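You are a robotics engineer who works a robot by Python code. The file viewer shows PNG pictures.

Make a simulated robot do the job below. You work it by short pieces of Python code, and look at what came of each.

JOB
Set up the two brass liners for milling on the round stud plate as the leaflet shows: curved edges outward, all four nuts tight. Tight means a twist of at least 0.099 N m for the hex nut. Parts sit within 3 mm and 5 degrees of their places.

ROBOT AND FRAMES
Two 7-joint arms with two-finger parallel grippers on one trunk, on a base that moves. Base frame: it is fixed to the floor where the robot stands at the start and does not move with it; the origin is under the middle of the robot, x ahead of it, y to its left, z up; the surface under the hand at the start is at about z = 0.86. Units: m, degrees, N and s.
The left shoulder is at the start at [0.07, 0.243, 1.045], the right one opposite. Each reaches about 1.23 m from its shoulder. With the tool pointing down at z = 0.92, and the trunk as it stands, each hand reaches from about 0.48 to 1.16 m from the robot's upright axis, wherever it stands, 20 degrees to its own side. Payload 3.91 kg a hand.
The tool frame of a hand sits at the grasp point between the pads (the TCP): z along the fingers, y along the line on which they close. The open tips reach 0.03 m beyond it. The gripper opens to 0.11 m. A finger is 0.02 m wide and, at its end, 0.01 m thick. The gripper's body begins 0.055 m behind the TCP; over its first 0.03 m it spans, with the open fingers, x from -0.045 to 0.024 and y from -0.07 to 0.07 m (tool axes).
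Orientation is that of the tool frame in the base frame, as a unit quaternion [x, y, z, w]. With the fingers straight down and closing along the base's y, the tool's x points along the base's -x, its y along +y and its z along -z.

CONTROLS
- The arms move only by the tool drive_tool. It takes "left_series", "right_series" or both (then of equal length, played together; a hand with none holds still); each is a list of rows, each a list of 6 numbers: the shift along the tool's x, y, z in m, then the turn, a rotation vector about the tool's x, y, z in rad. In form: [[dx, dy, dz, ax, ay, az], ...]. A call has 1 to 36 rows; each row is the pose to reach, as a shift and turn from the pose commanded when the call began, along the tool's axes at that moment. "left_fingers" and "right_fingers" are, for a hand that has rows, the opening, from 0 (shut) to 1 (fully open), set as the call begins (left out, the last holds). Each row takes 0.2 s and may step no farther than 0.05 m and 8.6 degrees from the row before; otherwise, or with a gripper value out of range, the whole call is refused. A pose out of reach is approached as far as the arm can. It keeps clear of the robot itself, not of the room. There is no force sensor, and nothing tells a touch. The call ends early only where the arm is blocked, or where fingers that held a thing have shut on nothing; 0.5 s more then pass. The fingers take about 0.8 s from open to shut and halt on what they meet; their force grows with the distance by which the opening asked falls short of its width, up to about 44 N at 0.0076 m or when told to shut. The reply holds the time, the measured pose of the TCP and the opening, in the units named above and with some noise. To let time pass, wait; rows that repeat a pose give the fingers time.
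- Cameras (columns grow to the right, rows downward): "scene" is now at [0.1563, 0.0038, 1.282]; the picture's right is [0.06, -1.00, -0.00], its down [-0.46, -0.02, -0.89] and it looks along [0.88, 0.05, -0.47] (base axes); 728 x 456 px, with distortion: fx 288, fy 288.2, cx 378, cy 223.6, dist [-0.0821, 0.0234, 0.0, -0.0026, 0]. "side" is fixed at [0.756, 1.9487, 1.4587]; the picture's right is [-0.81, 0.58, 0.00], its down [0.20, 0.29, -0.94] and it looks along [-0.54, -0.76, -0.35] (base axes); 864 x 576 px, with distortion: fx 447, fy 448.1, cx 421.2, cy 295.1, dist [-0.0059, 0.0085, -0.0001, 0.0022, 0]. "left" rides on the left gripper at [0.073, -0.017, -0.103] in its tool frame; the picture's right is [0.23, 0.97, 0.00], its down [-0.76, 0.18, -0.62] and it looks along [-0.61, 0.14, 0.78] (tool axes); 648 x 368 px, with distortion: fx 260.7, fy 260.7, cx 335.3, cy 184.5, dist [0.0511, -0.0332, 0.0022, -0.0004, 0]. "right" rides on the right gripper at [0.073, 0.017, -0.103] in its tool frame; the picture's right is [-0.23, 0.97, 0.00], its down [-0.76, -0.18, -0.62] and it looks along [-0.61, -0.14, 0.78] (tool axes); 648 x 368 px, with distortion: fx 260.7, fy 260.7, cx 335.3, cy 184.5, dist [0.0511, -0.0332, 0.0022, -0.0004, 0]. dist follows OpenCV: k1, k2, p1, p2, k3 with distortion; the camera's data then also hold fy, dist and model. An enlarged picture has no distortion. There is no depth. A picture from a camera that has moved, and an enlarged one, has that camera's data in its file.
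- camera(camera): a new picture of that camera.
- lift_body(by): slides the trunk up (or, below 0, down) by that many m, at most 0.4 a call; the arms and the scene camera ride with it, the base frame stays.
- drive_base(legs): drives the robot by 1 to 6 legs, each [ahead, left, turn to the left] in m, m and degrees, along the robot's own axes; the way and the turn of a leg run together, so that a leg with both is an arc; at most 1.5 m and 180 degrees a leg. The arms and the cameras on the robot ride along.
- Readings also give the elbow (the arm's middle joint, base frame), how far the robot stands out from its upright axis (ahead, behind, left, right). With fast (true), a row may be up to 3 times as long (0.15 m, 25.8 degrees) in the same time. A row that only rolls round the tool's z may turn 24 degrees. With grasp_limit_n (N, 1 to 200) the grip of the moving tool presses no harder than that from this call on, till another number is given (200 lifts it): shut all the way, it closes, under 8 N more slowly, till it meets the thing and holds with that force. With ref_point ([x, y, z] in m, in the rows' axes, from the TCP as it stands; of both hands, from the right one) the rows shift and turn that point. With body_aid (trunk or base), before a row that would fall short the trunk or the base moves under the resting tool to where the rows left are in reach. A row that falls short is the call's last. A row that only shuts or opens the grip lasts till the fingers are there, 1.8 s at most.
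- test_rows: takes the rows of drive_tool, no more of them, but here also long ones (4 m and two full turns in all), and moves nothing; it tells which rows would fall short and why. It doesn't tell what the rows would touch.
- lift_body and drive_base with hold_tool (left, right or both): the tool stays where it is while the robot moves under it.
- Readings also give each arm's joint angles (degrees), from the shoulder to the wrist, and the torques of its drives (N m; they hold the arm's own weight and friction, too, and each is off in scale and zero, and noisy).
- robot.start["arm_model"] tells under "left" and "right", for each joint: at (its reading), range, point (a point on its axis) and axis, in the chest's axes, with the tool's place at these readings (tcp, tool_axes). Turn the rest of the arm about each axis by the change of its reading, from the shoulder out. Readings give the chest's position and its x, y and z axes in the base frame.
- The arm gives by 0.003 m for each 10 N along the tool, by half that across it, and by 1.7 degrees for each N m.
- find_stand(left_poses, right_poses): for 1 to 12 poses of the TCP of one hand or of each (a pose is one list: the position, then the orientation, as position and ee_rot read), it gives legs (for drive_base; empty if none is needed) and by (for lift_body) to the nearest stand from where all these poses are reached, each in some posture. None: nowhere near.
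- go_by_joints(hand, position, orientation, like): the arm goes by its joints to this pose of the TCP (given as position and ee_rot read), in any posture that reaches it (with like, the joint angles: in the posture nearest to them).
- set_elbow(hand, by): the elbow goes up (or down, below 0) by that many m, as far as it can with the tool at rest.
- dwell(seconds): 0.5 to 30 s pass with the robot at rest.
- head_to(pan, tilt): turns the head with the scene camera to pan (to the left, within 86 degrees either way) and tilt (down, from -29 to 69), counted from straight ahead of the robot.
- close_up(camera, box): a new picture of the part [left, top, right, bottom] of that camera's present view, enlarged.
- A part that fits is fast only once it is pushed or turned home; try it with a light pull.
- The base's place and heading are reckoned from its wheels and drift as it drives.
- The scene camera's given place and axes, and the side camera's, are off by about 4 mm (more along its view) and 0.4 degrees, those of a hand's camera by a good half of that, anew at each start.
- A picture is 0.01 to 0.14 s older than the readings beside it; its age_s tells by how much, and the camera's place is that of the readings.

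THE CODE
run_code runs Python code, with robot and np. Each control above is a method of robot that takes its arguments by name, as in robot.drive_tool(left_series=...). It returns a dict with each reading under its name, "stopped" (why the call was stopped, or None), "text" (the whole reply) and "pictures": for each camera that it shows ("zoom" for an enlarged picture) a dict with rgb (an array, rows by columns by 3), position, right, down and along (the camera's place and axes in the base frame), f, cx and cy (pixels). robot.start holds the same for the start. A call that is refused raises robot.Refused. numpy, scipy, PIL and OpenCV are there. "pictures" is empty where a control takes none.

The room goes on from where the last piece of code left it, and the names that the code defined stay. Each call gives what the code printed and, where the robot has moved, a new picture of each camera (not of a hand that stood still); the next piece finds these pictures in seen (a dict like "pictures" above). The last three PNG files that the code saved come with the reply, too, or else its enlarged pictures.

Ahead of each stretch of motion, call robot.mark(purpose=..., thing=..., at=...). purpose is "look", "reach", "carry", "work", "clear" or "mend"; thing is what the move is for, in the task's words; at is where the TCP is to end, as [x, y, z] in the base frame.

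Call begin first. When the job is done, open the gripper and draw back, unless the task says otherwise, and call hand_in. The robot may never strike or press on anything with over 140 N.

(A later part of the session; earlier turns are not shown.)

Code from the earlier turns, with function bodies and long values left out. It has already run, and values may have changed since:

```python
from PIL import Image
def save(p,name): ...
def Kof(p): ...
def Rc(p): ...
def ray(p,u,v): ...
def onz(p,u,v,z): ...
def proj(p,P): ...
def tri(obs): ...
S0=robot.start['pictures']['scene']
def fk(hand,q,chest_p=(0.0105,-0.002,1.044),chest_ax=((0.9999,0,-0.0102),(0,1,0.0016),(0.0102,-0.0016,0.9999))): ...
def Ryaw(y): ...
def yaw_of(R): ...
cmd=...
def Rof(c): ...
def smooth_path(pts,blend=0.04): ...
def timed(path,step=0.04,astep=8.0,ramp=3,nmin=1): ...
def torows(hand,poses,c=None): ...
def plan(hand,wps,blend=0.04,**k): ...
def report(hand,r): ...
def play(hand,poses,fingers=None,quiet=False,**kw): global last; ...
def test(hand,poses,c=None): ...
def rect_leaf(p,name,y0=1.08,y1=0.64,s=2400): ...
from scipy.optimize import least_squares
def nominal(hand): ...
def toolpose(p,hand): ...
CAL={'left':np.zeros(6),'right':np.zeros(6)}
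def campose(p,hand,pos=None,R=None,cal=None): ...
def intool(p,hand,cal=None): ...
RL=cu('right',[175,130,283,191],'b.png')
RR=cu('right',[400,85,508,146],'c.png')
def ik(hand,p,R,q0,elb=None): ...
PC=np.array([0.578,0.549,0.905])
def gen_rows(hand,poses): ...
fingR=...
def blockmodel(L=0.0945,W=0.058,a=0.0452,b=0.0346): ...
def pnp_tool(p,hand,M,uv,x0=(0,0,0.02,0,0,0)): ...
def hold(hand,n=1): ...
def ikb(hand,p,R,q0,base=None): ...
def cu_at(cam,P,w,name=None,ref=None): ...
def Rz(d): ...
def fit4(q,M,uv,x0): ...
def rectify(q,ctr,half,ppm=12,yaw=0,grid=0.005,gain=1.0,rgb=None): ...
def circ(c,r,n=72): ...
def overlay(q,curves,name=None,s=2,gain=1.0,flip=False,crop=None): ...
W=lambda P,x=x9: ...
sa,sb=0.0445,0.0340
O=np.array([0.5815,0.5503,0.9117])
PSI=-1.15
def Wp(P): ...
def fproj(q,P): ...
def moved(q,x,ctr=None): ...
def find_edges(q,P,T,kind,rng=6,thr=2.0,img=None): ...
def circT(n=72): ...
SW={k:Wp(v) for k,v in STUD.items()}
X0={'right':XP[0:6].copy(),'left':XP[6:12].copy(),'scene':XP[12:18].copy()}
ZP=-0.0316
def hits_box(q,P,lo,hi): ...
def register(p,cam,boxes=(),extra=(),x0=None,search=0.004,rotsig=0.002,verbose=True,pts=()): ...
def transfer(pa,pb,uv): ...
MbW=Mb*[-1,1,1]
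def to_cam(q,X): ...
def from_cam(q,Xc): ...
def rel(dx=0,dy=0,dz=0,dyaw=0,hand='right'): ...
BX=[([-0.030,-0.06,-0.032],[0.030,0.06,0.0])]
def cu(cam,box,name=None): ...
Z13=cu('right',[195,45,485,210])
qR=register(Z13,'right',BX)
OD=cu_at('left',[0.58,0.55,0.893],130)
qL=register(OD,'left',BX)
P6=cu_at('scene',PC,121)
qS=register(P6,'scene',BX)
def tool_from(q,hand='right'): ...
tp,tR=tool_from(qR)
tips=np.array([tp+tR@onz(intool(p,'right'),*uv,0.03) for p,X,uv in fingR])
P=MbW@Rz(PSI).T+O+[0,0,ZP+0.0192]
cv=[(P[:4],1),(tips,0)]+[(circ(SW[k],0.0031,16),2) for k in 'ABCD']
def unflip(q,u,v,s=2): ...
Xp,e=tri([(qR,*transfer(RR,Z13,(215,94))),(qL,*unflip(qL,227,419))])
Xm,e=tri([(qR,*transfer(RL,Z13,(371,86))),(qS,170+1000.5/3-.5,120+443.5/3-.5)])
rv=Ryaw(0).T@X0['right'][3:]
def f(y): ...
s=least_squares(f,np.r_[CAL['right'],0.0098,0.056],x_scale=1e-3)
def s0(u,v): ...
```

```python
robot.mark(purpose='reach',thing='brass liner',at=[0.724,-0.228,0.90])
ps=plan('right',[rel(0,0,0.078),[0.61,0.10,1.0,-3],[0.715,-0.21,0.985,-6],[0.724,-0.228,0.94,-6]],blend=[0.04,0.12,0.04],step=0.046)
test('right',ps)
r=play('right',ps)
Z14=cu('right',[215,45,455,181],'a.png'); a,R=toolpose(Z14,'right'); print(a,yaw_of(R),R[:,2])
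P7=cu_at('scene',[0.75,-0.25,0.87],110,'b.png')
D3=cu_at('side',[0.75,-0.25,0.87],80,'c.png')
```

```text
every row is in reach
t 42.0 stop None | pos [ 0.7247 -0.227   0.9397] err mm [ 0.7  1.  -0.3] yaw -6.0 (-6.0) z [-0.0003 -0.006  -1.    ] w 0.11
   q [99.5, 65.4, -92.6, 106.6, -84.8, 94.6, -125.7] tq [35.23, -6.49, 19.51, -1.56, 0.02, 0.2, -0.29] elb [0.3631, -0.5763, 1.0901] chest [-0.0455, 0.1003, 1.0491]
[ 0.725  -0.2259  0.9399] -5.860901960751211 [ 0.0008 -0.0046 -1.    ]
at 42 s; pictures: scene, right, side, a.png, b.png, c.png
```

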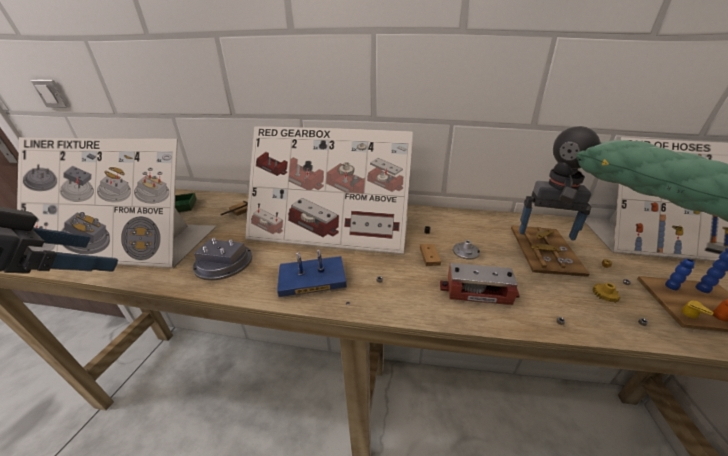

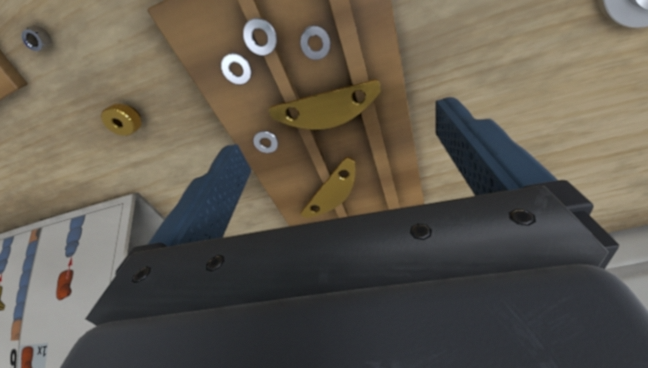

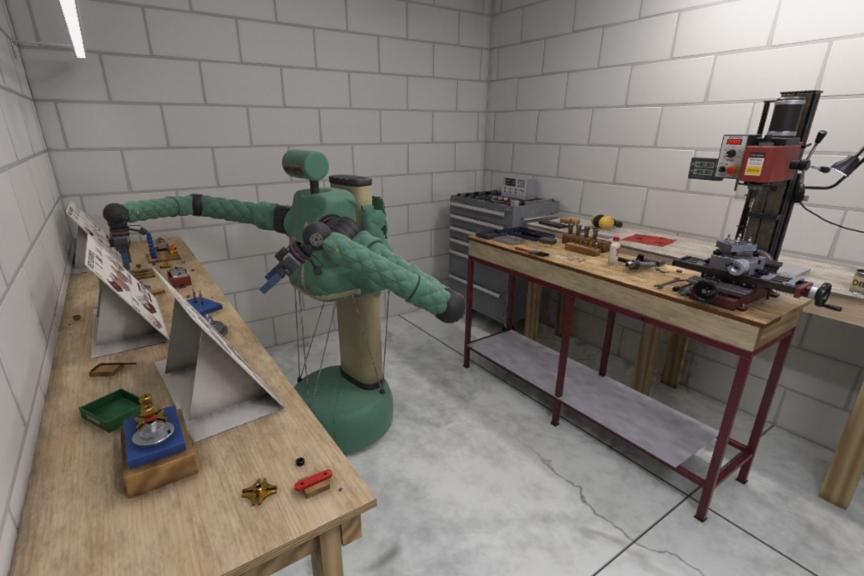

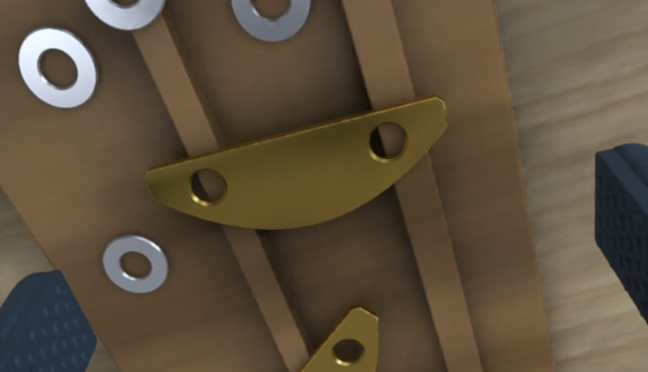

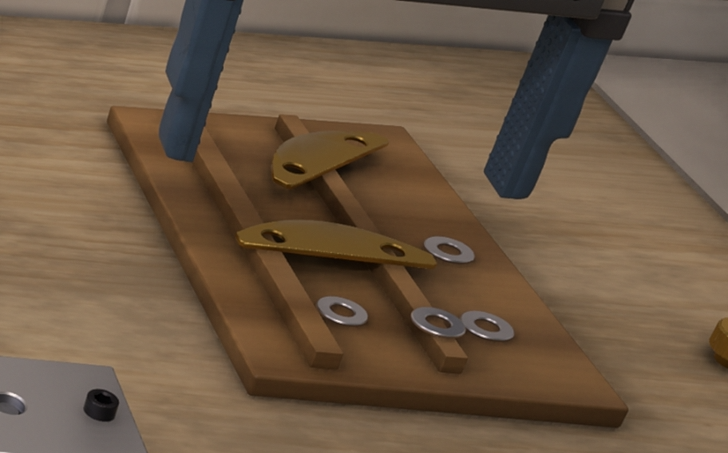

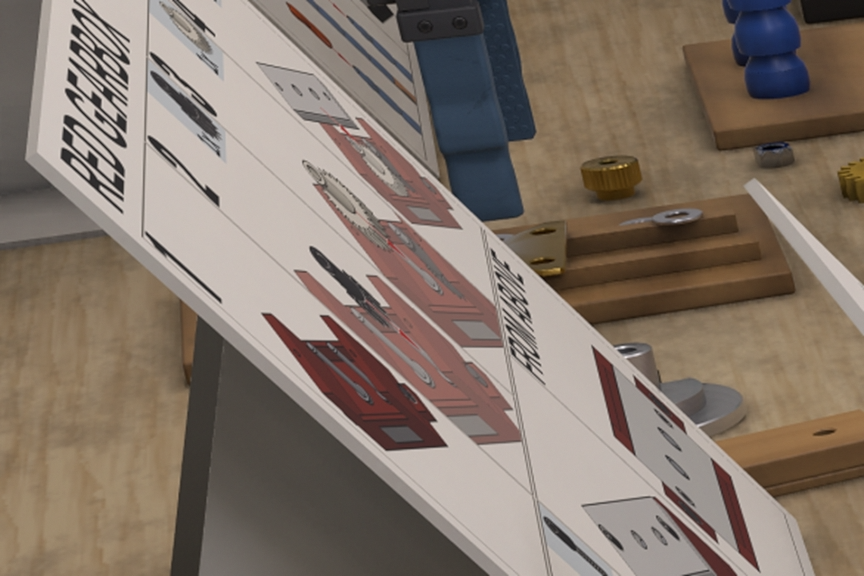

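```python
Z15=cu('right',[205,10,345,90],'a.png'); Z16=cu('right',[245,70,405,161],'b.png'); Z17=cu('right',[265,150,395,224],'c.png')
q14=campose(Z14,'right'); tp,tR=tool_from(q14); print(tp,cmd['right']['p'])
FT=np.array([[0.0098,0.056,0.03],[0.0098,-0.056,0.03],[-0.0098,-0.056,0.03]])@tR.T+tp
def align2d(q,P,uv):
    d=(np.array(uv,float)-fproj(q,P)); n=dict(q); m=d.mean(0); n['cx']=q['cx']+m[0]; n['cy']=q['cy']+m[1]; print('align',m,np.round(d-m,1).ravel()); return n
q7=align2d(P7,FT,[(193,160),(502,198),(484,172)])
for n,a_,b_ in [('l1 h-',(208.5,187.5),(393,250)),('l1 h+',(388.5,141.5),(273,236.5)),('w4',(135.5,264),(449,249)),('w3',(57.5,68.5),(487,325)),('l2 h',(348,351),(293.5,167.5))]:
    print(n,tri([(q14,*a_),(q7,*b_)]))
```

```text
[ 0.725  -0.2259  0.9399] [ 0.724 -0.228  0.94 ]
align [-6.2615 -2.5596] [ 1.7 -2.9 -1.   1.  -0.8  1.9]
l1 h- (array([ 0.7142, -0.2521,  0.8791]), [array([0.3, 0. ]), array([0.4, 0.1])])
l1 h+ (array([ 0.7174, -0.2075,  0.8796]), [array([0.2, 0.1]), array([0.3, 0.1])])
w4 (array([ 0.7311, -0.2833,  0.8704]), [array([ 0.7, -0. ]), array([0.7, 0.1])])
w3 (array([ 0.6795, -0.2752,  0.8705]), [array([ 1.7, -0.1]), array([1.4, 0.1])])
l2 h (array([ 0.7721, -0.2349,  0.8799]), [array([0.7, 0.3]), array([0.7, 0.3])])
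at 42 s; pictures: a.png, b.png, c.png
```

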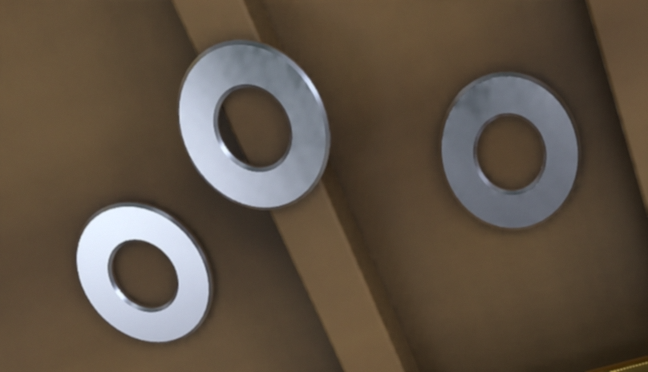

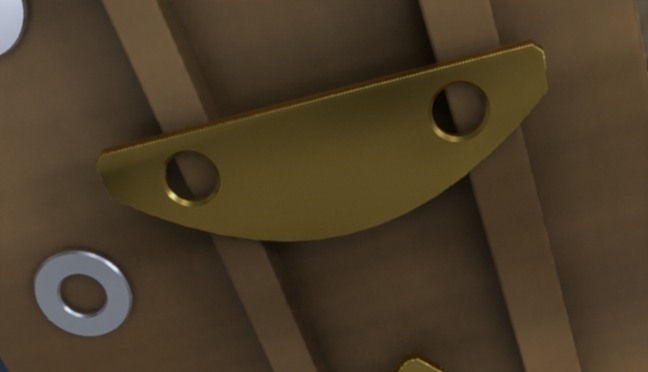

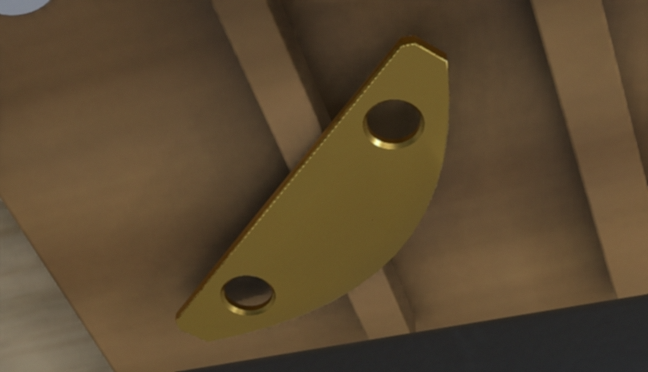

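```python
q15,q16,q17=[campose(z,'right') for z in (Z15,Z16,Z17)]
def fit_circle(q,c0,r0,fixr=False,kind='edge',rng=(8,4,2),thr=3,n=90,mask=None,img=None):
    x=np.r_[c0[0],c0[1],r0]; z=c0[2]
    for g in rng:
        P=circ([x[0],x[1],z],x[2],n); uv,nn,ok=find_edges(q,P,circT(n),kind,g,thr,img)
        if mask is not None: ok&=mask
        f=lambda y:np.r_[((fproj(q,circ([y[0],y[1],z],y[2],n))-uv)*nn).sum(1)[ok],(y[2]-r0)*(1e6 if fixr else 0)]
        s=least_squares(f,x,x_scale=1e-3,loss='soft_l1',f_scale=0.4); x=s.x
    return np.r_[x[:2],z],x[2],round(float(np.abs(s.fun).mean()),2),int(ok.sum())
zl=0.8795
h1=onz(q16,192.5,179,zl); h2=onz(q16,459.5,111.5,zl); ey=(h2-h1)/np.linalg.norm(h2-h1); ex=np.array([ey[1],-ey[0],0]); c1=(h1+h2)/2
print(c1,np.linalg.norm(h2-h1),np.degrees(np.arctan2(ey[1],ey[0]))-90)
for uv in [(103,154),(97,164),(110,198),(531,43),(545,53),(547,90),(355,234),(300,241),(400,218)]:
    d=onz(q16,*uv,zl)-c1; print(uv,np.round([d@ex*1e3,d@ey*1e3],1))
g1=onz(q17,394,125,zl); g2=onz(q17,248.5,295.5,zl); print('l2',(g1+g2)/2,np.linalg.norm(g1-g2),np.degrees(np.arctan2(*(g1-g2)[[1,0]])))
WS={}
for n,q,uv,z in [('w1',q15,(510,152),0.8705),('w2',q15,(254,127),0.8785),('w3',q15,(144,275),0.8705),('w4',q16,(83,295),0.8705)]:
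    o=fit_circle(q,onz(q,*uv,z),0.0088); WS[n]=o[0]; print(n,o,fit_circle(q,o[0],0.0043))
print('rail-',[onz(q15,*uv,0.877) for uv in [(176,0),(243,0),(346,371),(398,371)]])
print('rail+',[onz(q16,*uv,0.877) for uv in [(421,0),(489,0),(526,371),(579,371)]])
Image.fromarray(rectify(q14,[0.72,-0.24,zl],(0.06,0.07),8,gain=1.6)).save('a.png')
```

```text
[ 0.7158 -0.2299  0.8795] 0.044357378809215864 -4.49403444593068
(103, 154) [ -7.6 -34.6]
(97, 164) [ -6.3 -36.2]
(110, 198) [ -0.3 -36.5]
(531, 43) [-7.5 34.6]
(545, 53) [-5.5 36.5]
(547, 90) [ 0.1 35.9]
(355, 234) [16.1  1. ]
(300, 241) [15.  -8.4]
(400, 218) [15.2  9. ]
l2 [ 0.7862 -0.2529  0.8795] 0.04449806057592453 127.33942001405438
w1 (array([ 0.682 , -0.2236,  0.8705]), np.float64(0.008627651437320282), 0.11, 88) (array([ 0.6818, -0.2233,  0.8705]), np.float64(0.004386558296288009), 0.52, 81)
w2 (array([ 0.6681, -0.2503,  0.8785]), np.float64(0.008880934021010091), 0.59, 71) (array([ 0.6681, -0.2506,  0.8785]), np.float64(0.0046564168007823155), 0.06, 89)
w3 (array([ 0.6795, -0.2757,  0.8705]), np.float64(0.008649320337670964), 0.03, 90) (array([ 0.6795, -0.2757,  0.8705]), np.float64(0.004637798666100938), 0.03, 88)
w4 (array([ 0.7312, -0.2835,  0.8705]), np.float64(0.008950413729494459), 0.41, 83) (array([ 0.7311, -0.2835,  0.8705]), np.float64(0.004291040365445634), 0.36, 86)
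rail- [array([ 0.6538, -0.2528,  0.877 ]), array([ 0.6564, -0.2456,  0.877 ]), array([ 0.6982, -0.2535,  0.877 ]), array([ 0.7005, -0.2469,  0.877 ])]
rail+ [array([ 0.7005, -0.2086,  0.877 ]), array([ 0.7038, -0.1991,  0.877 ]), array([ 0.7701, -0.2096,  0.877 ]), array([ 0.7733, -0.2002,  0.877 ])]
at 42 s; pictures: a.png
```

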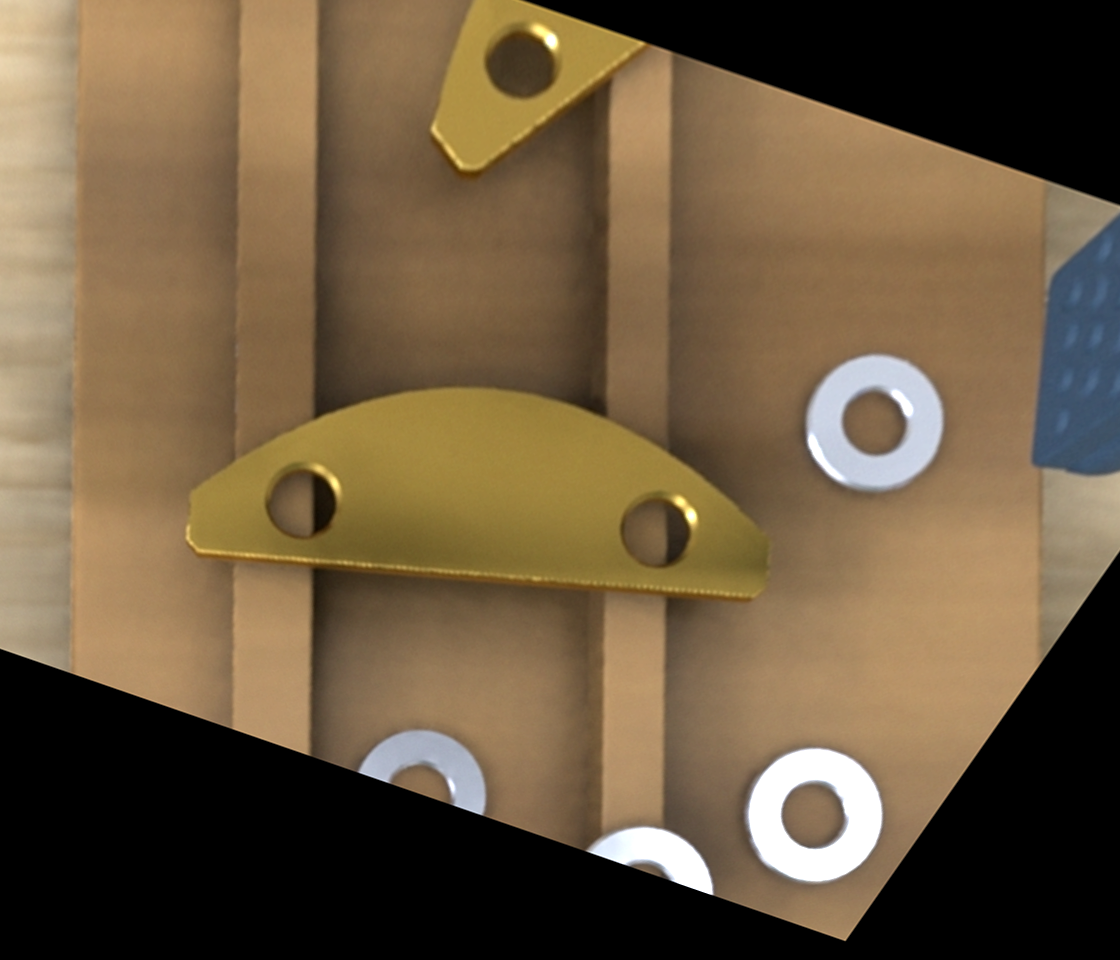

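```python
def aim(q,tipW,yawW):
    """command that brings the fingertip centre to tipW, judged from the hand picture q"""
    tp,tR=tool_from(q); c=cmd['right']; dy=(yawW-yaw_of(tR)+180)%360-180
    return np.r_[c['p']+(np.array(tipW)-(tp+0.03*tR[:,2])),c['yaw']+dy]
g=aim(q16,np.r_[(c1-0.003*ex)[:2],0.8755],-4.5); print(g)
robot.mark(purpose='reach',thing='brass liner',at=list(map(float,g[:3])))
r=play('right',plan('right',[g+[0,0,0.012,0],g],step=0.018,blend=0.01,ramp=2),fingers=0.80)
Z18=cu('right',[225,85,445,210],'a.png'); q18=campose(Z18,'right'); print(tool_from(q18)[0])
P8=cu_at('scene',[0.72,-0.23,0.88],80,'b.png')
```

```text
[ 0.7119 -0.2315  0.9056 -4.6391]
t 43.1 stop None | pos [ 0.713  -0.2299  0.9059] err mm [1.1 1.6 0.3] yaw -4.6 (-4.6) z [-0.0043 -0.0078 -1.    ] w 0.0877
   q [97.1, 66.8, -93.2, 108.7, -86.5, 92.6, -126.5] tq [35.09, -5.48, 19.94, -1.6, 0.17, 0.21, -0.28] elb [0.3521, -0.5814, 1.0792] chest [-0.0455, 0.1003, 1.0491]
[ 0.7129 -0.2293  0.907 ]
at 43 s; pictures: scene, right, side, a.png, b.png
```

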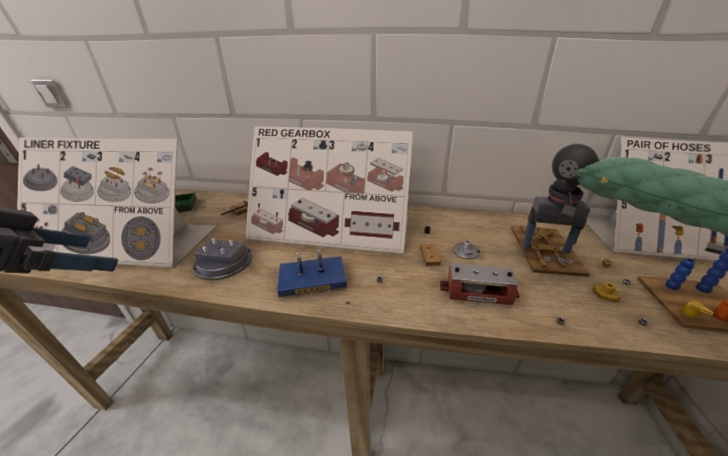

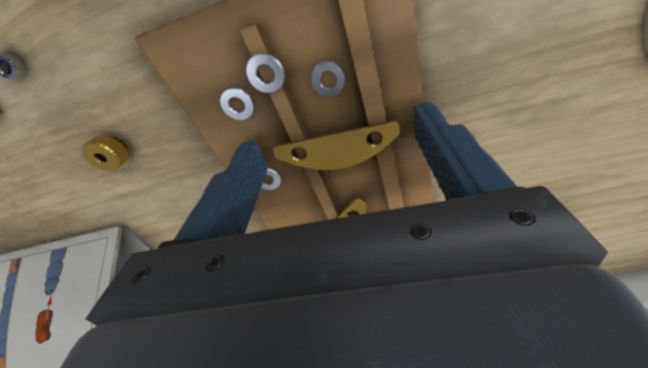

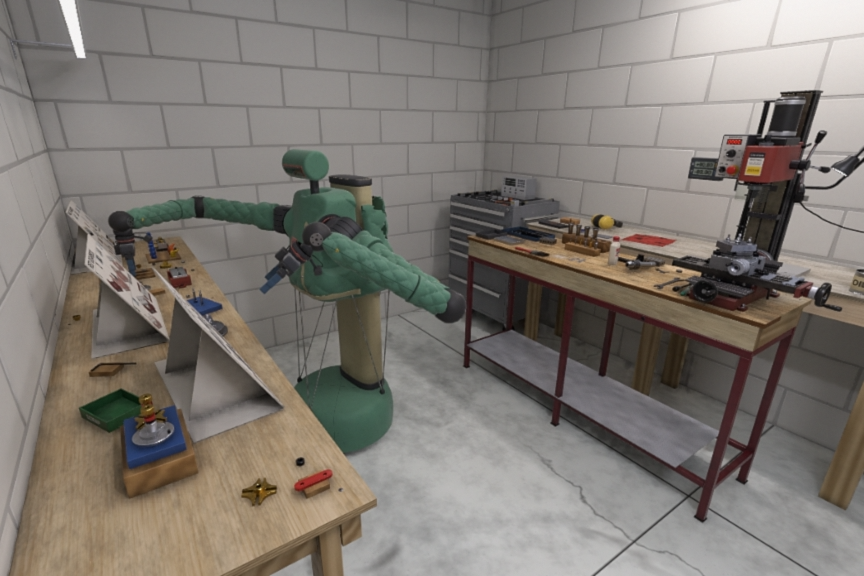

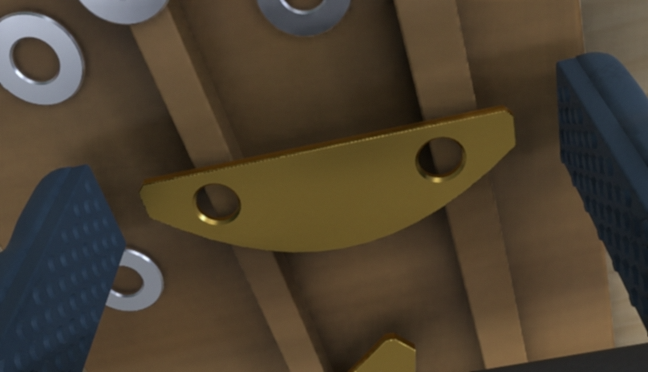

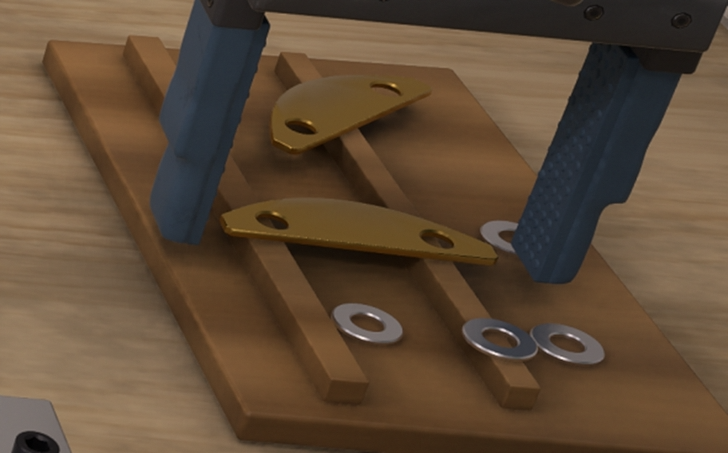

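```python
def liner_from(q,uva,uvb,z0):
    # two hole centres, level, 44.5 mm apart
    a,b=onz(q,*uva,z0),onz(q,*uvb,z0); k=sa/np.linalg.norm(a-b); o=q['position']; return o+(a-o)*k,o+(b-o)*k
def fingertips(q,w):
    tp,tR=tool_from(q); h=w/2+0.001
    return np.array([[0.0098,h,0.03],[0.0098,-h,0.03],[-0.0098,-h,0.03],[-0.0098,h,0.03]])@tR.T+tp
tp,tR=tool_from(q18)
a,b=liner_from(q18,(217.5,204),(440.5,159.5),zl); print(a,b,tR.T@(a-tp),tR.T@(b-tp))
q8=align2d(P8,fingertips(q18,0.0877)[:3],[(199,243),(537,283),(512,243)])
for a_,b_ in [((217.5,204),(437,239)),((440.5,159.5),(272,220))]:
    X,e=tri([(q18,*a_),(q8,*b_)]); print(tR.T@(X-tp),e)
print(fproj(q18,fingertips(q18,0.0877)),[(556,63),(88,164),(126,244),(560,164)])
```

```text
[ 0.7144 -0.2521  0.8795] [ 0.718  -0.2077  0.8795] [-0.0034 -0.0224  0.0277] [-0.0035  0.0221  0.0274]
align [-8.1352 -1.7661] [ 1.  -2.7 -0.7  1.7 -0.3  0.9]
[-0.0034 -0.0222  0.0276] [array([0.8, 0.1]), array([0.5, 0. ])]
[-0.0034  0.0222  0.0269] [array([0.8, 0.4]), array([0.4, 0.3])]
[[555.4856  61.6231]
 [ 87.7888 164.0535]
 [126.5001 244.5342]
 [560.3402 157.1169]] [(556, 63), (88, 164), (126, 244), (560, 164)]
at 43 s; pictures: none, as the robot has not moved
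```

```python
r=play('right',np.array([rel(0,0,-0.0015)]*3),fingers=0.0,grasp_limit_n=25)
Z19=cu('right',[255,100,415,191],'a.png'); q19=campose(Z19,'right'); print(tool_from(q19)[0])
P8=cu_at('scene',[0.72,-0.23,0.88],80,'b.png')
```

```text
t 44.3 stop None | pos [ 0.7123 -0.2305  0.9063] err mm [0.4 1.  2.2] yaw -4.5 (-4.6) z [-0.0041 -0.0018 -1.    ] w 0.0726
   q [96.9, 67.0, -93.0, 108.7, -86.5, 92.2, -126.6] tq [33.31, -4.19, 19.37, -1.71, 0.11, 0.23, -0.28] elb [0.3516, -0.5806, 1.0756] chest [-0.0457, 0.1004, 1.0492]
[ 0.7129 -0.2303  0.9054]
at 44 s; pictures: scene, right, side, a.png, b.png
```

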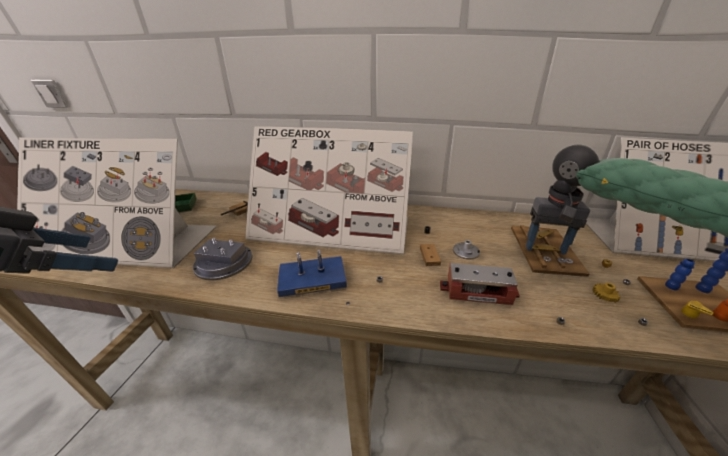

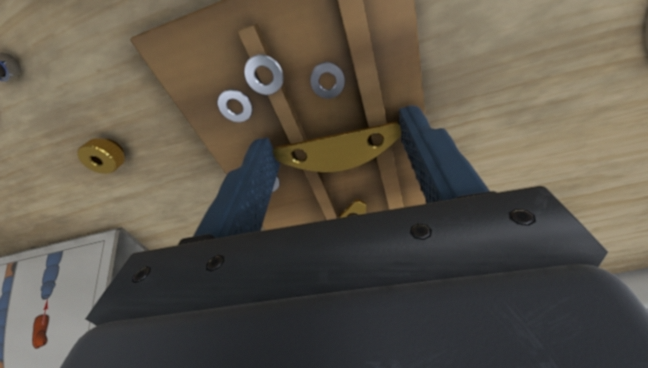

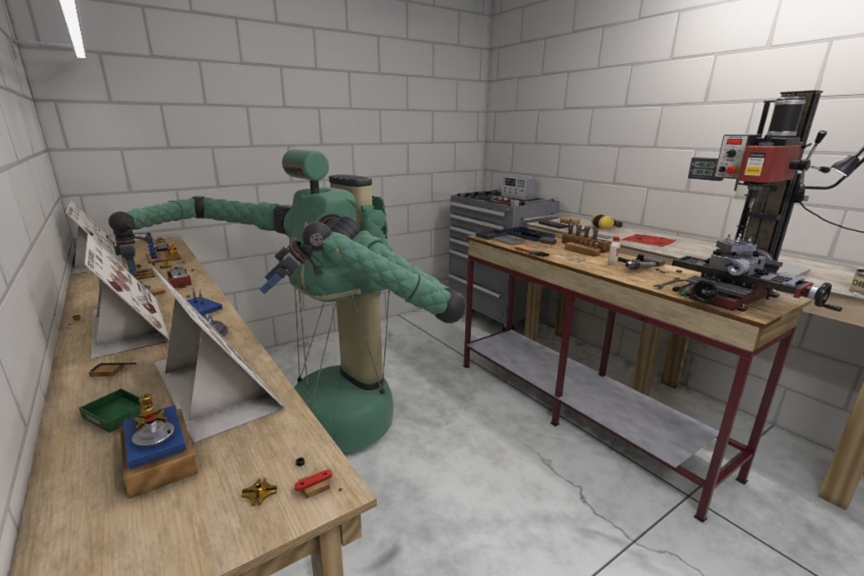

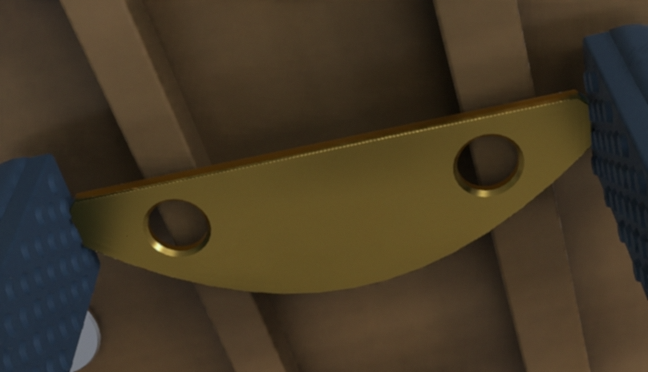

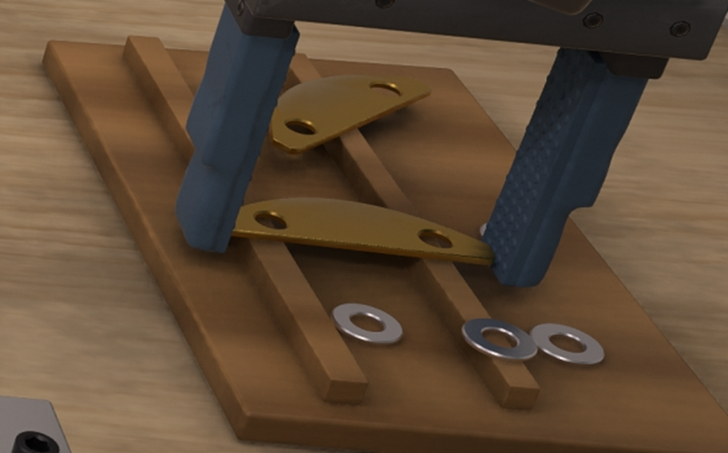

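```python
tp,tR=tool_from(q19); a,b=liner_from(q19,(177.5,227.5),(489,165),zl); HT=np.array([tR.T@(a-tp),tR.T@(b-tp)]); print(HT)
qR=register(Z13,'right',BX); OFF=tool_from(qR)[0]-np.array([0.5814,0.5482,0.9183]); print(OFF)
tg=(SW['C']+SW['D'])/2+[0,0,0.0024+0.008]-Ryaw(PSI)@HT.mean(0)-OFF; print(tg)
robot.mark(purpose='carry',thing='brass liner',at=list(map(float,tg-[0,0,0.018])))
ps=plan('right',[rel(-0.003,0.003,0.08),[0.61,0.08,1.0,-3],[tg[0],tg[1],0.995,-1.2],list(tg)+[-1.2]],blend=[0.04,0.12,0.035],step=0.044)
test('right',ps)
r=play('right',ps)
Z20=cu('right',[225,20,445,145]); Z21=cu('right',[255,100,415,191],'a.png')
qR=register(Z20,'right',BX); tp,tR=tool_from(qR); print((HT@tR.T+tp-[SW['D'],SW['C']])*1e3)
OD=cu_at('left',[0.58,0.55,0.90],130); qL=register(OD,'left',BX)
P6=cu_at('scene',PC,121); qS=register(P6,'scene',BX)
cv=[(circ(p,0.0047,24),0) for p in HT@tR.T+tp]+[(circ(SW[k],0.0031,16),2) for k in 'ABCD']
def same(q,p,cam='right'): return moved(campose(p,cam) if cam in CAL else p,q['regx'])
overlay(same(qR,Z21),cv,'a.png',gain=1.5); overlay(qL,cv,'b.png',flip=True,gain=1.4); overlay(qS,cv,'c.png',gain=1.5,s=3,crop=[170,90,600,340]);
```

```text
[[-0.0029 -0.022   0.0245]
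 [-0.003   0.0225  0.0245]]
right reg [ 2.27 -0.31 -1.93  0.09 -0.04 -0.  ] n 71 / 96 res 0.04
[ 0.0003  0.0022 -0.0019]
[0.5954 0.5476 0.9485]
every row is in reach
t 50.2 stop None | pos [0.5956 0.5475 0.9461] err mm [ 0.2 -0.1 -2.4] yaw -1.3 (-1.2) z [-0.0021 -0.006  -1.    ] w 0.0724
   q [100.0, -7.9, -91.6, 75.4, -80.0, 89.5, -88.5] tq [49.57, 3.17, 18.73, -2.86, 0.07, 0.19, -0.33] elb [0.5556, 0.0438, 1.1385] chest [-0.0437, 0.1069, 1.0482]
right reg [ 1.49 -0.71 -2.45  0.04 -0.02 -0.  ] n 39 / 99 res 0.08
[[ 0.9967 -0.2912  8.0858]
 [ 1.2913 -0.2982  8.0072]]
left reg [-2.69 -0.24 -1.24 -0.3   0.43  0.  ] n 96 / 96 res 0.03
scene reg [ 0.13 -0.32  0.06  0.03 -0.04 -0.  ] n 96 / 96 res 0.01
at 50 s; pictures: scene, right, side, a.png, b.png, c.png
```

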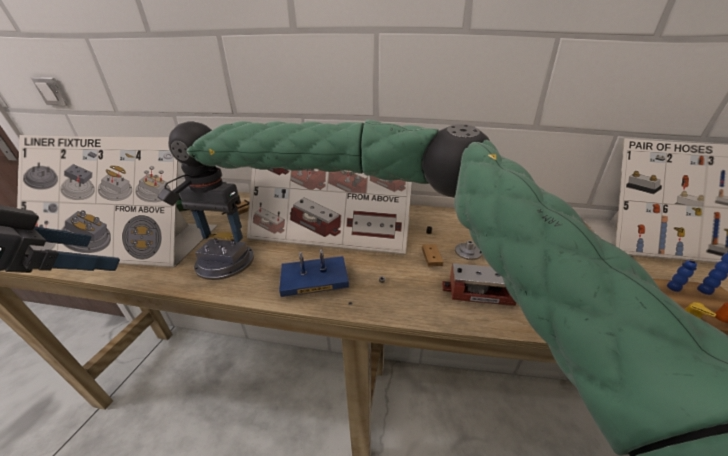

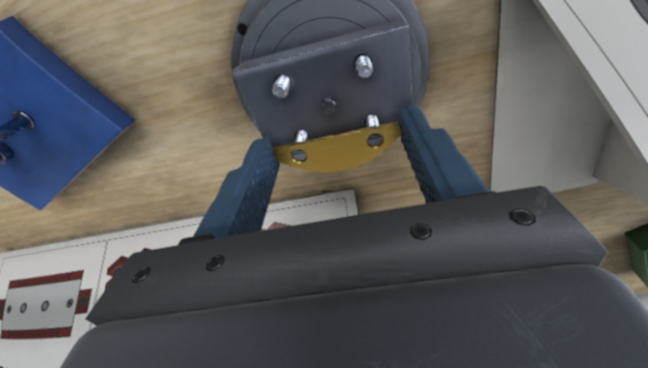

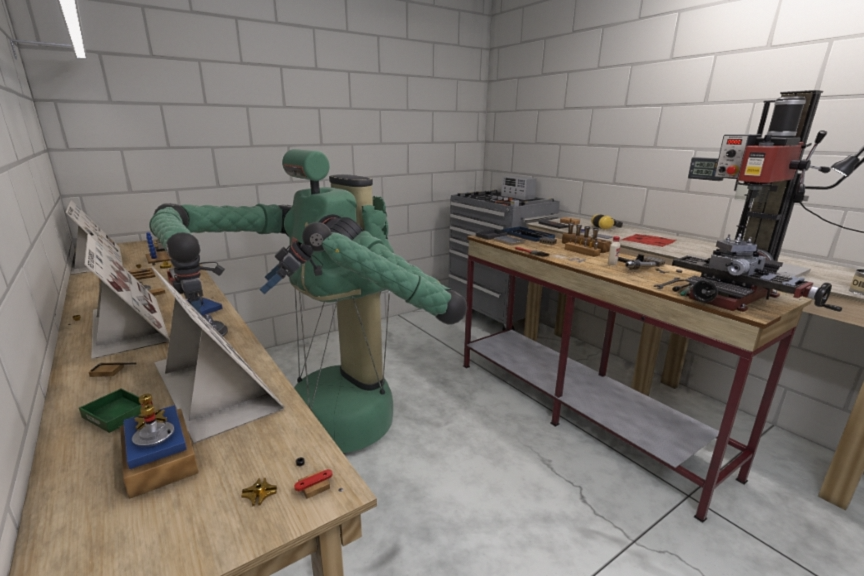

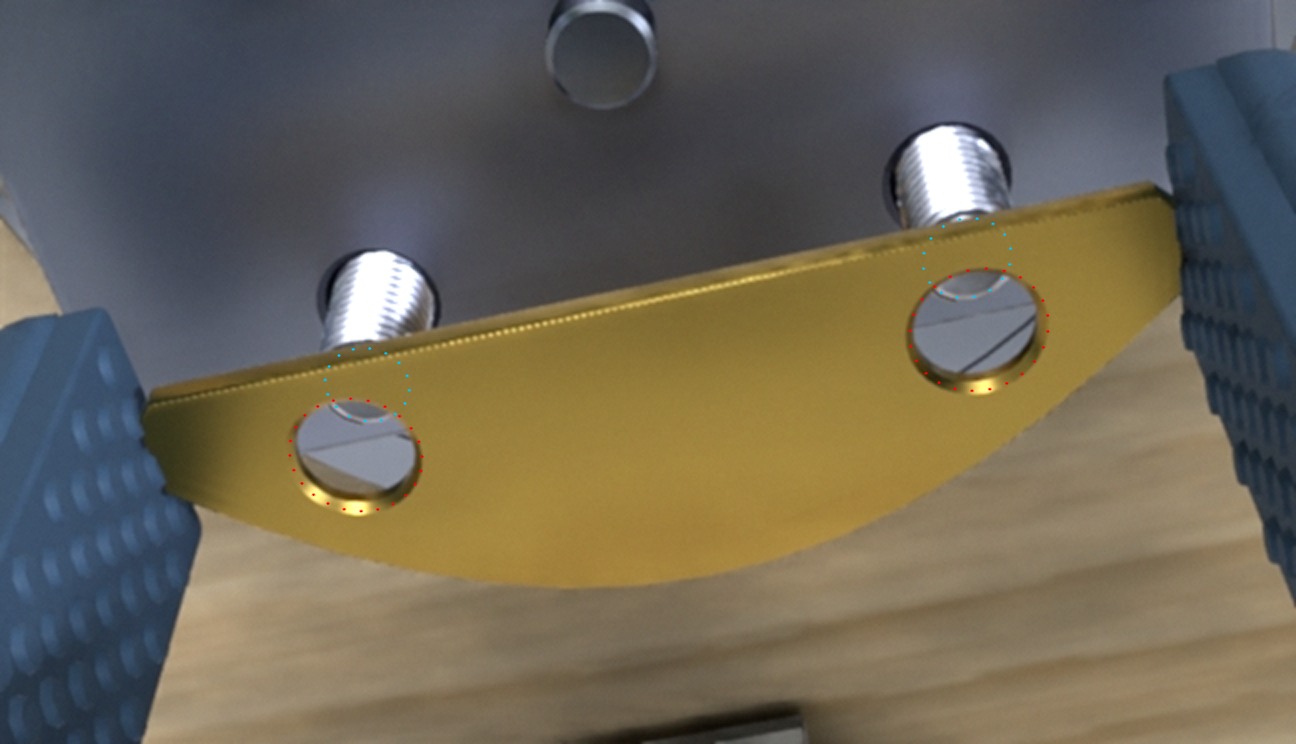

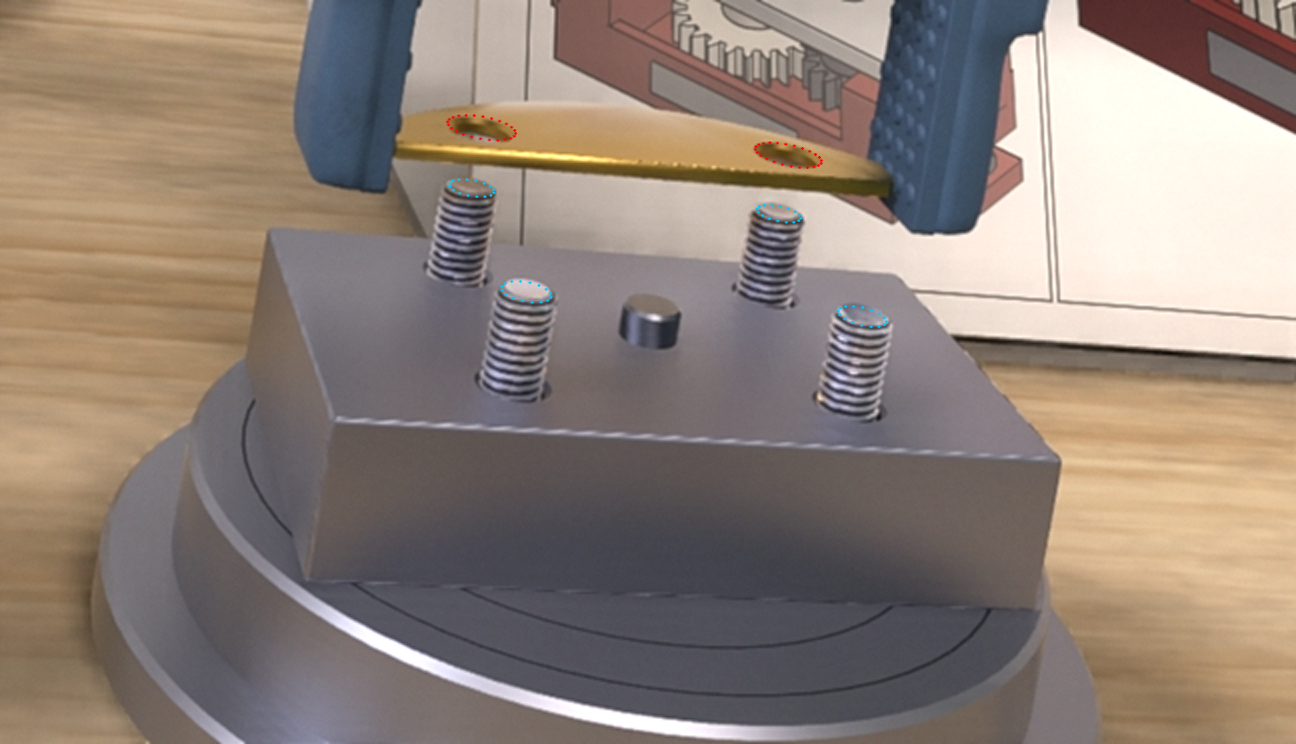

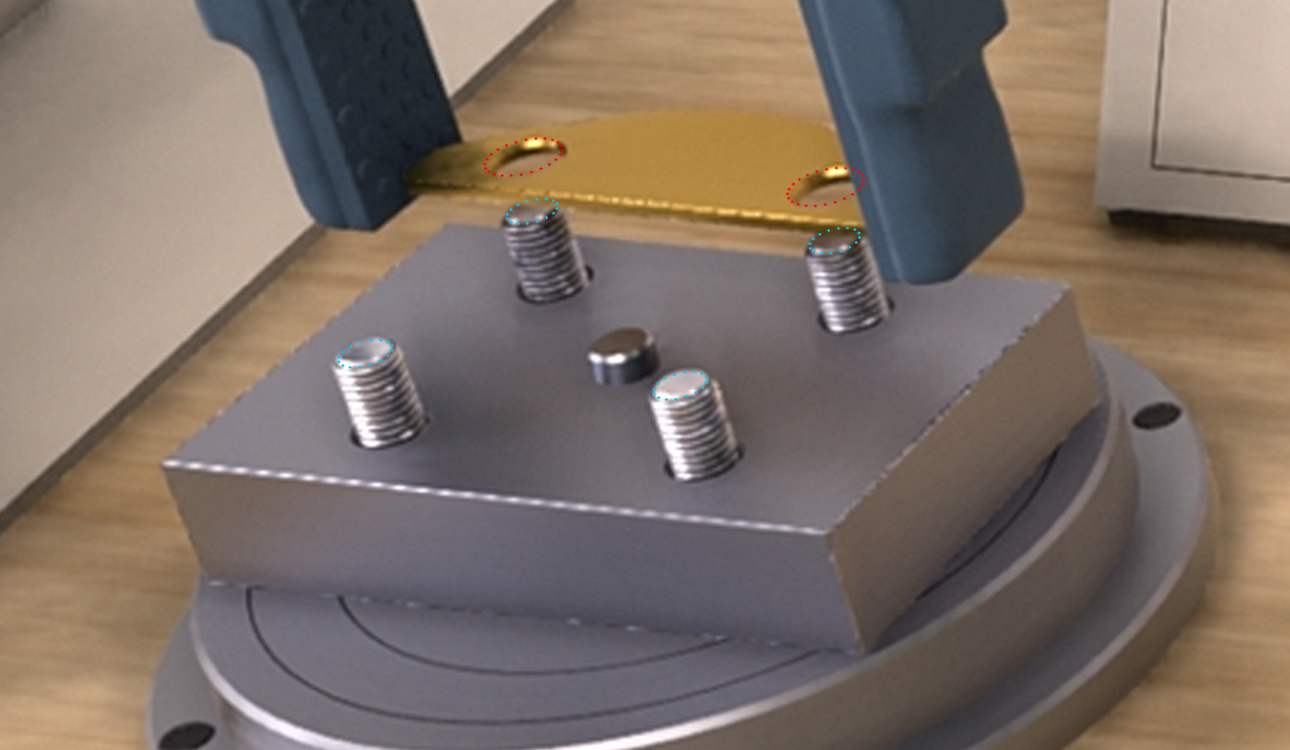

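```python
def regR(box=[195,0,485,165],boxes=None,verbose=True):
    z=cu('right',box); return register(z,'right',BX if boxes is None else boxes,verbose=verbose)
def liner_off(keys):
    q=regR(); tp,tR=tool_from(q); d=HT@tR.T+tp-[SW[k] for k in keys]; print(np.round(d*1e3,2).tolist()); return d.mean(0),q
r=play('right',np.array([rel(-0.0009,0.0003,-0.002,0.2),rel(-0.0009,0.0003,-0.0042,0.2)]))
d,qR=liner_off('DC')
assert np.hypot(*d[:2])<0.0009
r=play('right',np.array([rel(-d[0],-d[1],z) for z in (-0.0005,-0.002,-0.004,-0.006)]))
d,qR=liner_off('DC')
Z22=cu('right',[255,100,415,191],'a.png'); OD=cu_at('left',[0.58,0.55,0.90],130); overlay(OD,[],'b.png',flip=True,gain=1.4);
```

```text
t 50.8 stop None | pos [0.5931 0.5486 0.9425] err mm [-1.4  0.7 -1.8] yaw -0.8 (-1.0) z [-0.002 -0.006 -1.   ] w 0.0724
   q [99.8, -7.9, -91.7, 75.6, -80.1, 89.4, -88.8] tq [49.68, 3.7, 18.96, -3.0, 0.11, 0.24, -0.24] elb [0.5547, 0.0415, 1.1398] chest [-0.0436, 0.1068, 1.0482]
right reg [ 1.73 -0.28 -2.78  0.14 -0.02 -0.  ] n 80 / 96 res 0.05
[[-0.03, -0.8, 5.36], [-0.11, -0.8, 5.16]]
t 52.4 stop None | pos [0.593  0.5498 0.9375] err mm [-1.5  1.1 -0.8] yaw -0.8 (-1.0) z [-0.002 -0.006 -1.   ] w 0.0724
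   q [99.4, -8.0, -92.0, 75.6, -80.3, 89.1, -88.8] tq [49.15, 3.24, 18.79, -3.4, 0.09, 0.25, -0.28] elb [0.5528, 0.0413, 1.136] chest [-0.0437, 0.1068, 1.0482]
right reg [ 1.65  0.18 -4.05  0.   -0.01 -0.  ] n 84 / 96 res 0.05
[[-0.14, -0.03, -0.89], [-0.21, -0.03, -1.06]]
at 52 s; pictures: scene, right, side, a.png, b.png
```

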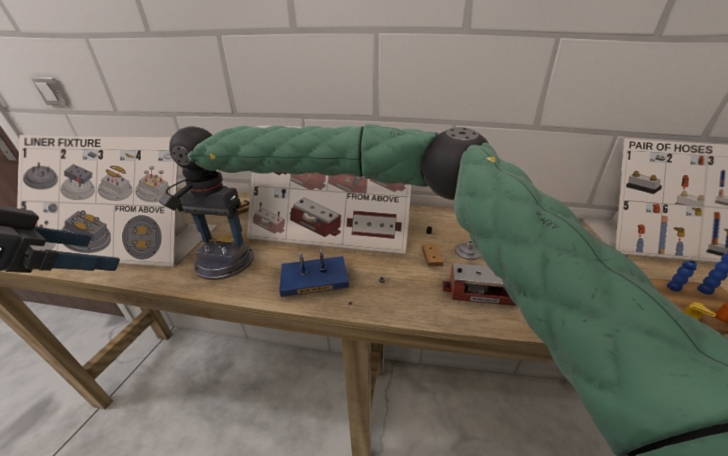

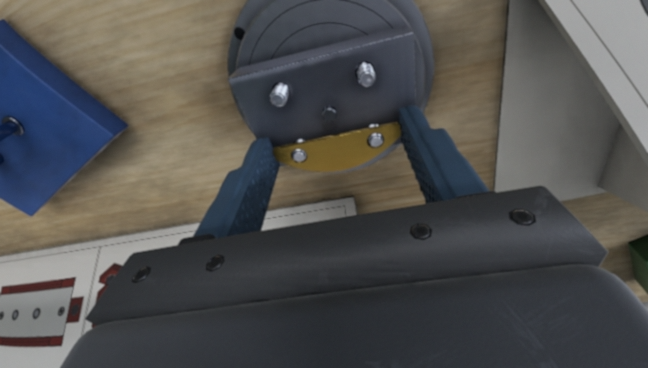

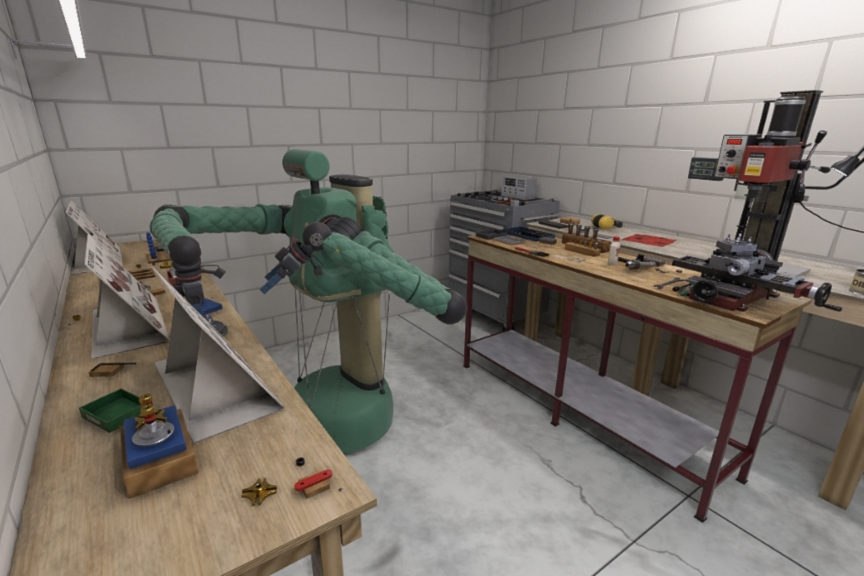

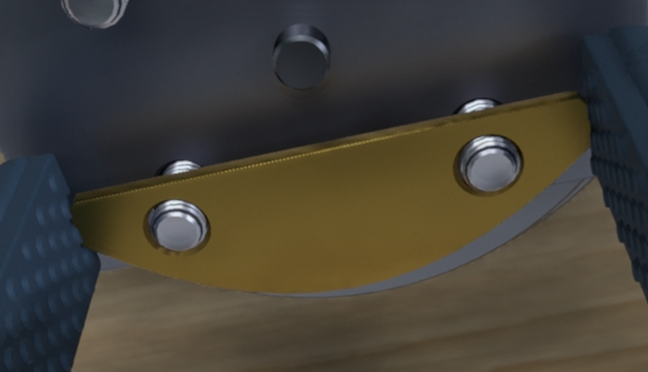

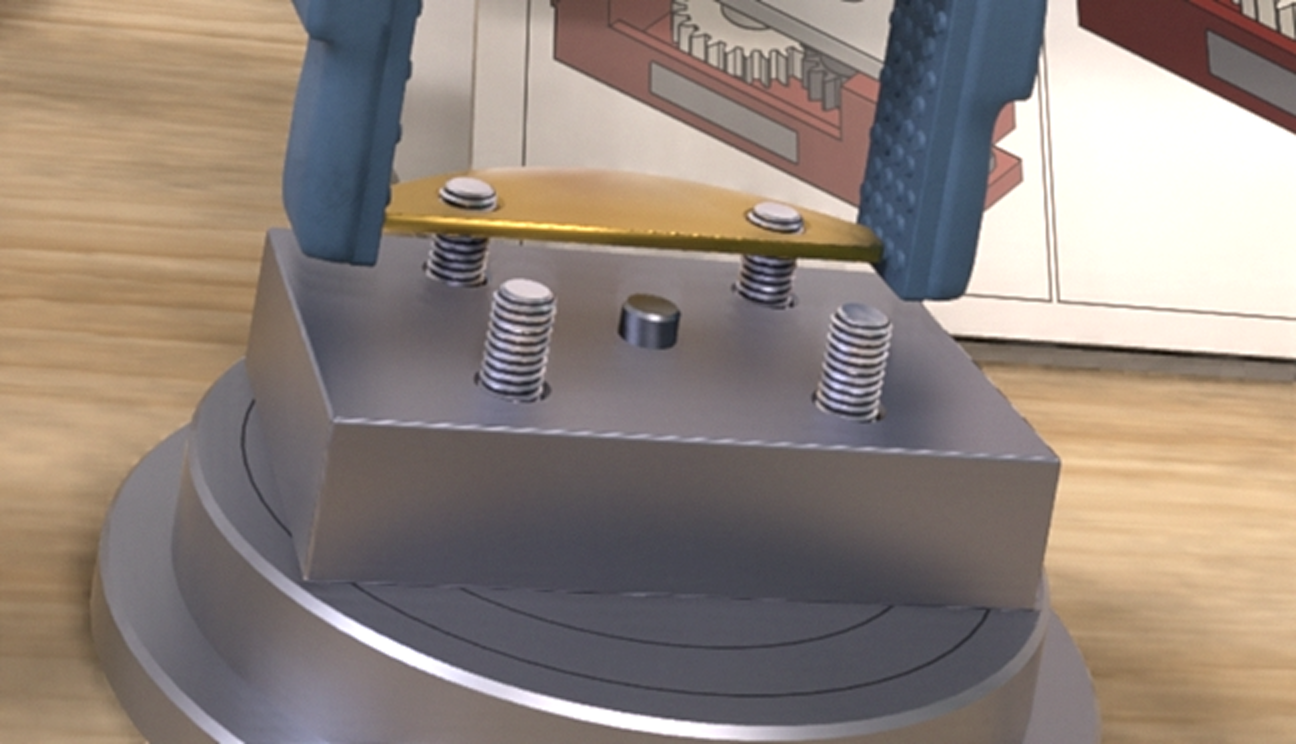

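```python
r=play('right',np.array([rel(0.0001,0,-0.003),rel(0.0001,0,-0.0055)]))
robot.mark(purpose='clear',thing='brass liner',at=list(map(float,cmd['right']['p'])))
r=play('right',hold('right'),fingers=0.72)
OD=cu_at('left',[0.58,0.55,0.90],130); overlay(OD,[],'b.png',flip=True,gain=1.4);
qR=regR(); OFF=tool_from(qR)[0]-cmd['right']['p']; print(OFF)
```

```text
t 53.2 stop None | pos [0.5937 0.5492 0.9314] err mm [-0.9  0.5 -1.4] yaw -0.8 (-1.0) z [-0.002 -0.004 -1.   ] w 0.0724
   q [99.2, -8.1, -92.2, 75.6, -80.6, 88.8, -88.7] tq [47.63, 2.85, 18.27, -3.17, 0.15, -0.02, -0.33] elb [0.5564, 0.0431, 1.135] chest [-0.0437, 0.1067, 1.0483]
t 54.0 stop None | pos [0.5938 0.5492 0.9313] err mm [-0.8  0.5 -1.5] yaw -0.8 (-1.0) z [-0.002 -0.002 -1.   ] w 0.0791
   q [99.1, -8.0, -92.2, 75.6, -80.6, 88.7, -88.7] tq [48.06, 2.75, 17.7, -2.63, 0.15, 0.19, -0.31] elb [0.5551, 0.0407, 1.1328] chest [-0.0438, 0.1067, 1.0482]
right reg [ 2.25 -0.74 -2.18  0.1  -0.05 -0.  ] n 89 / 96 res 0.06
[ 0.0008  0.0019 -0.0027]
at 54 s; pictures: scene, right, side, b.png
```

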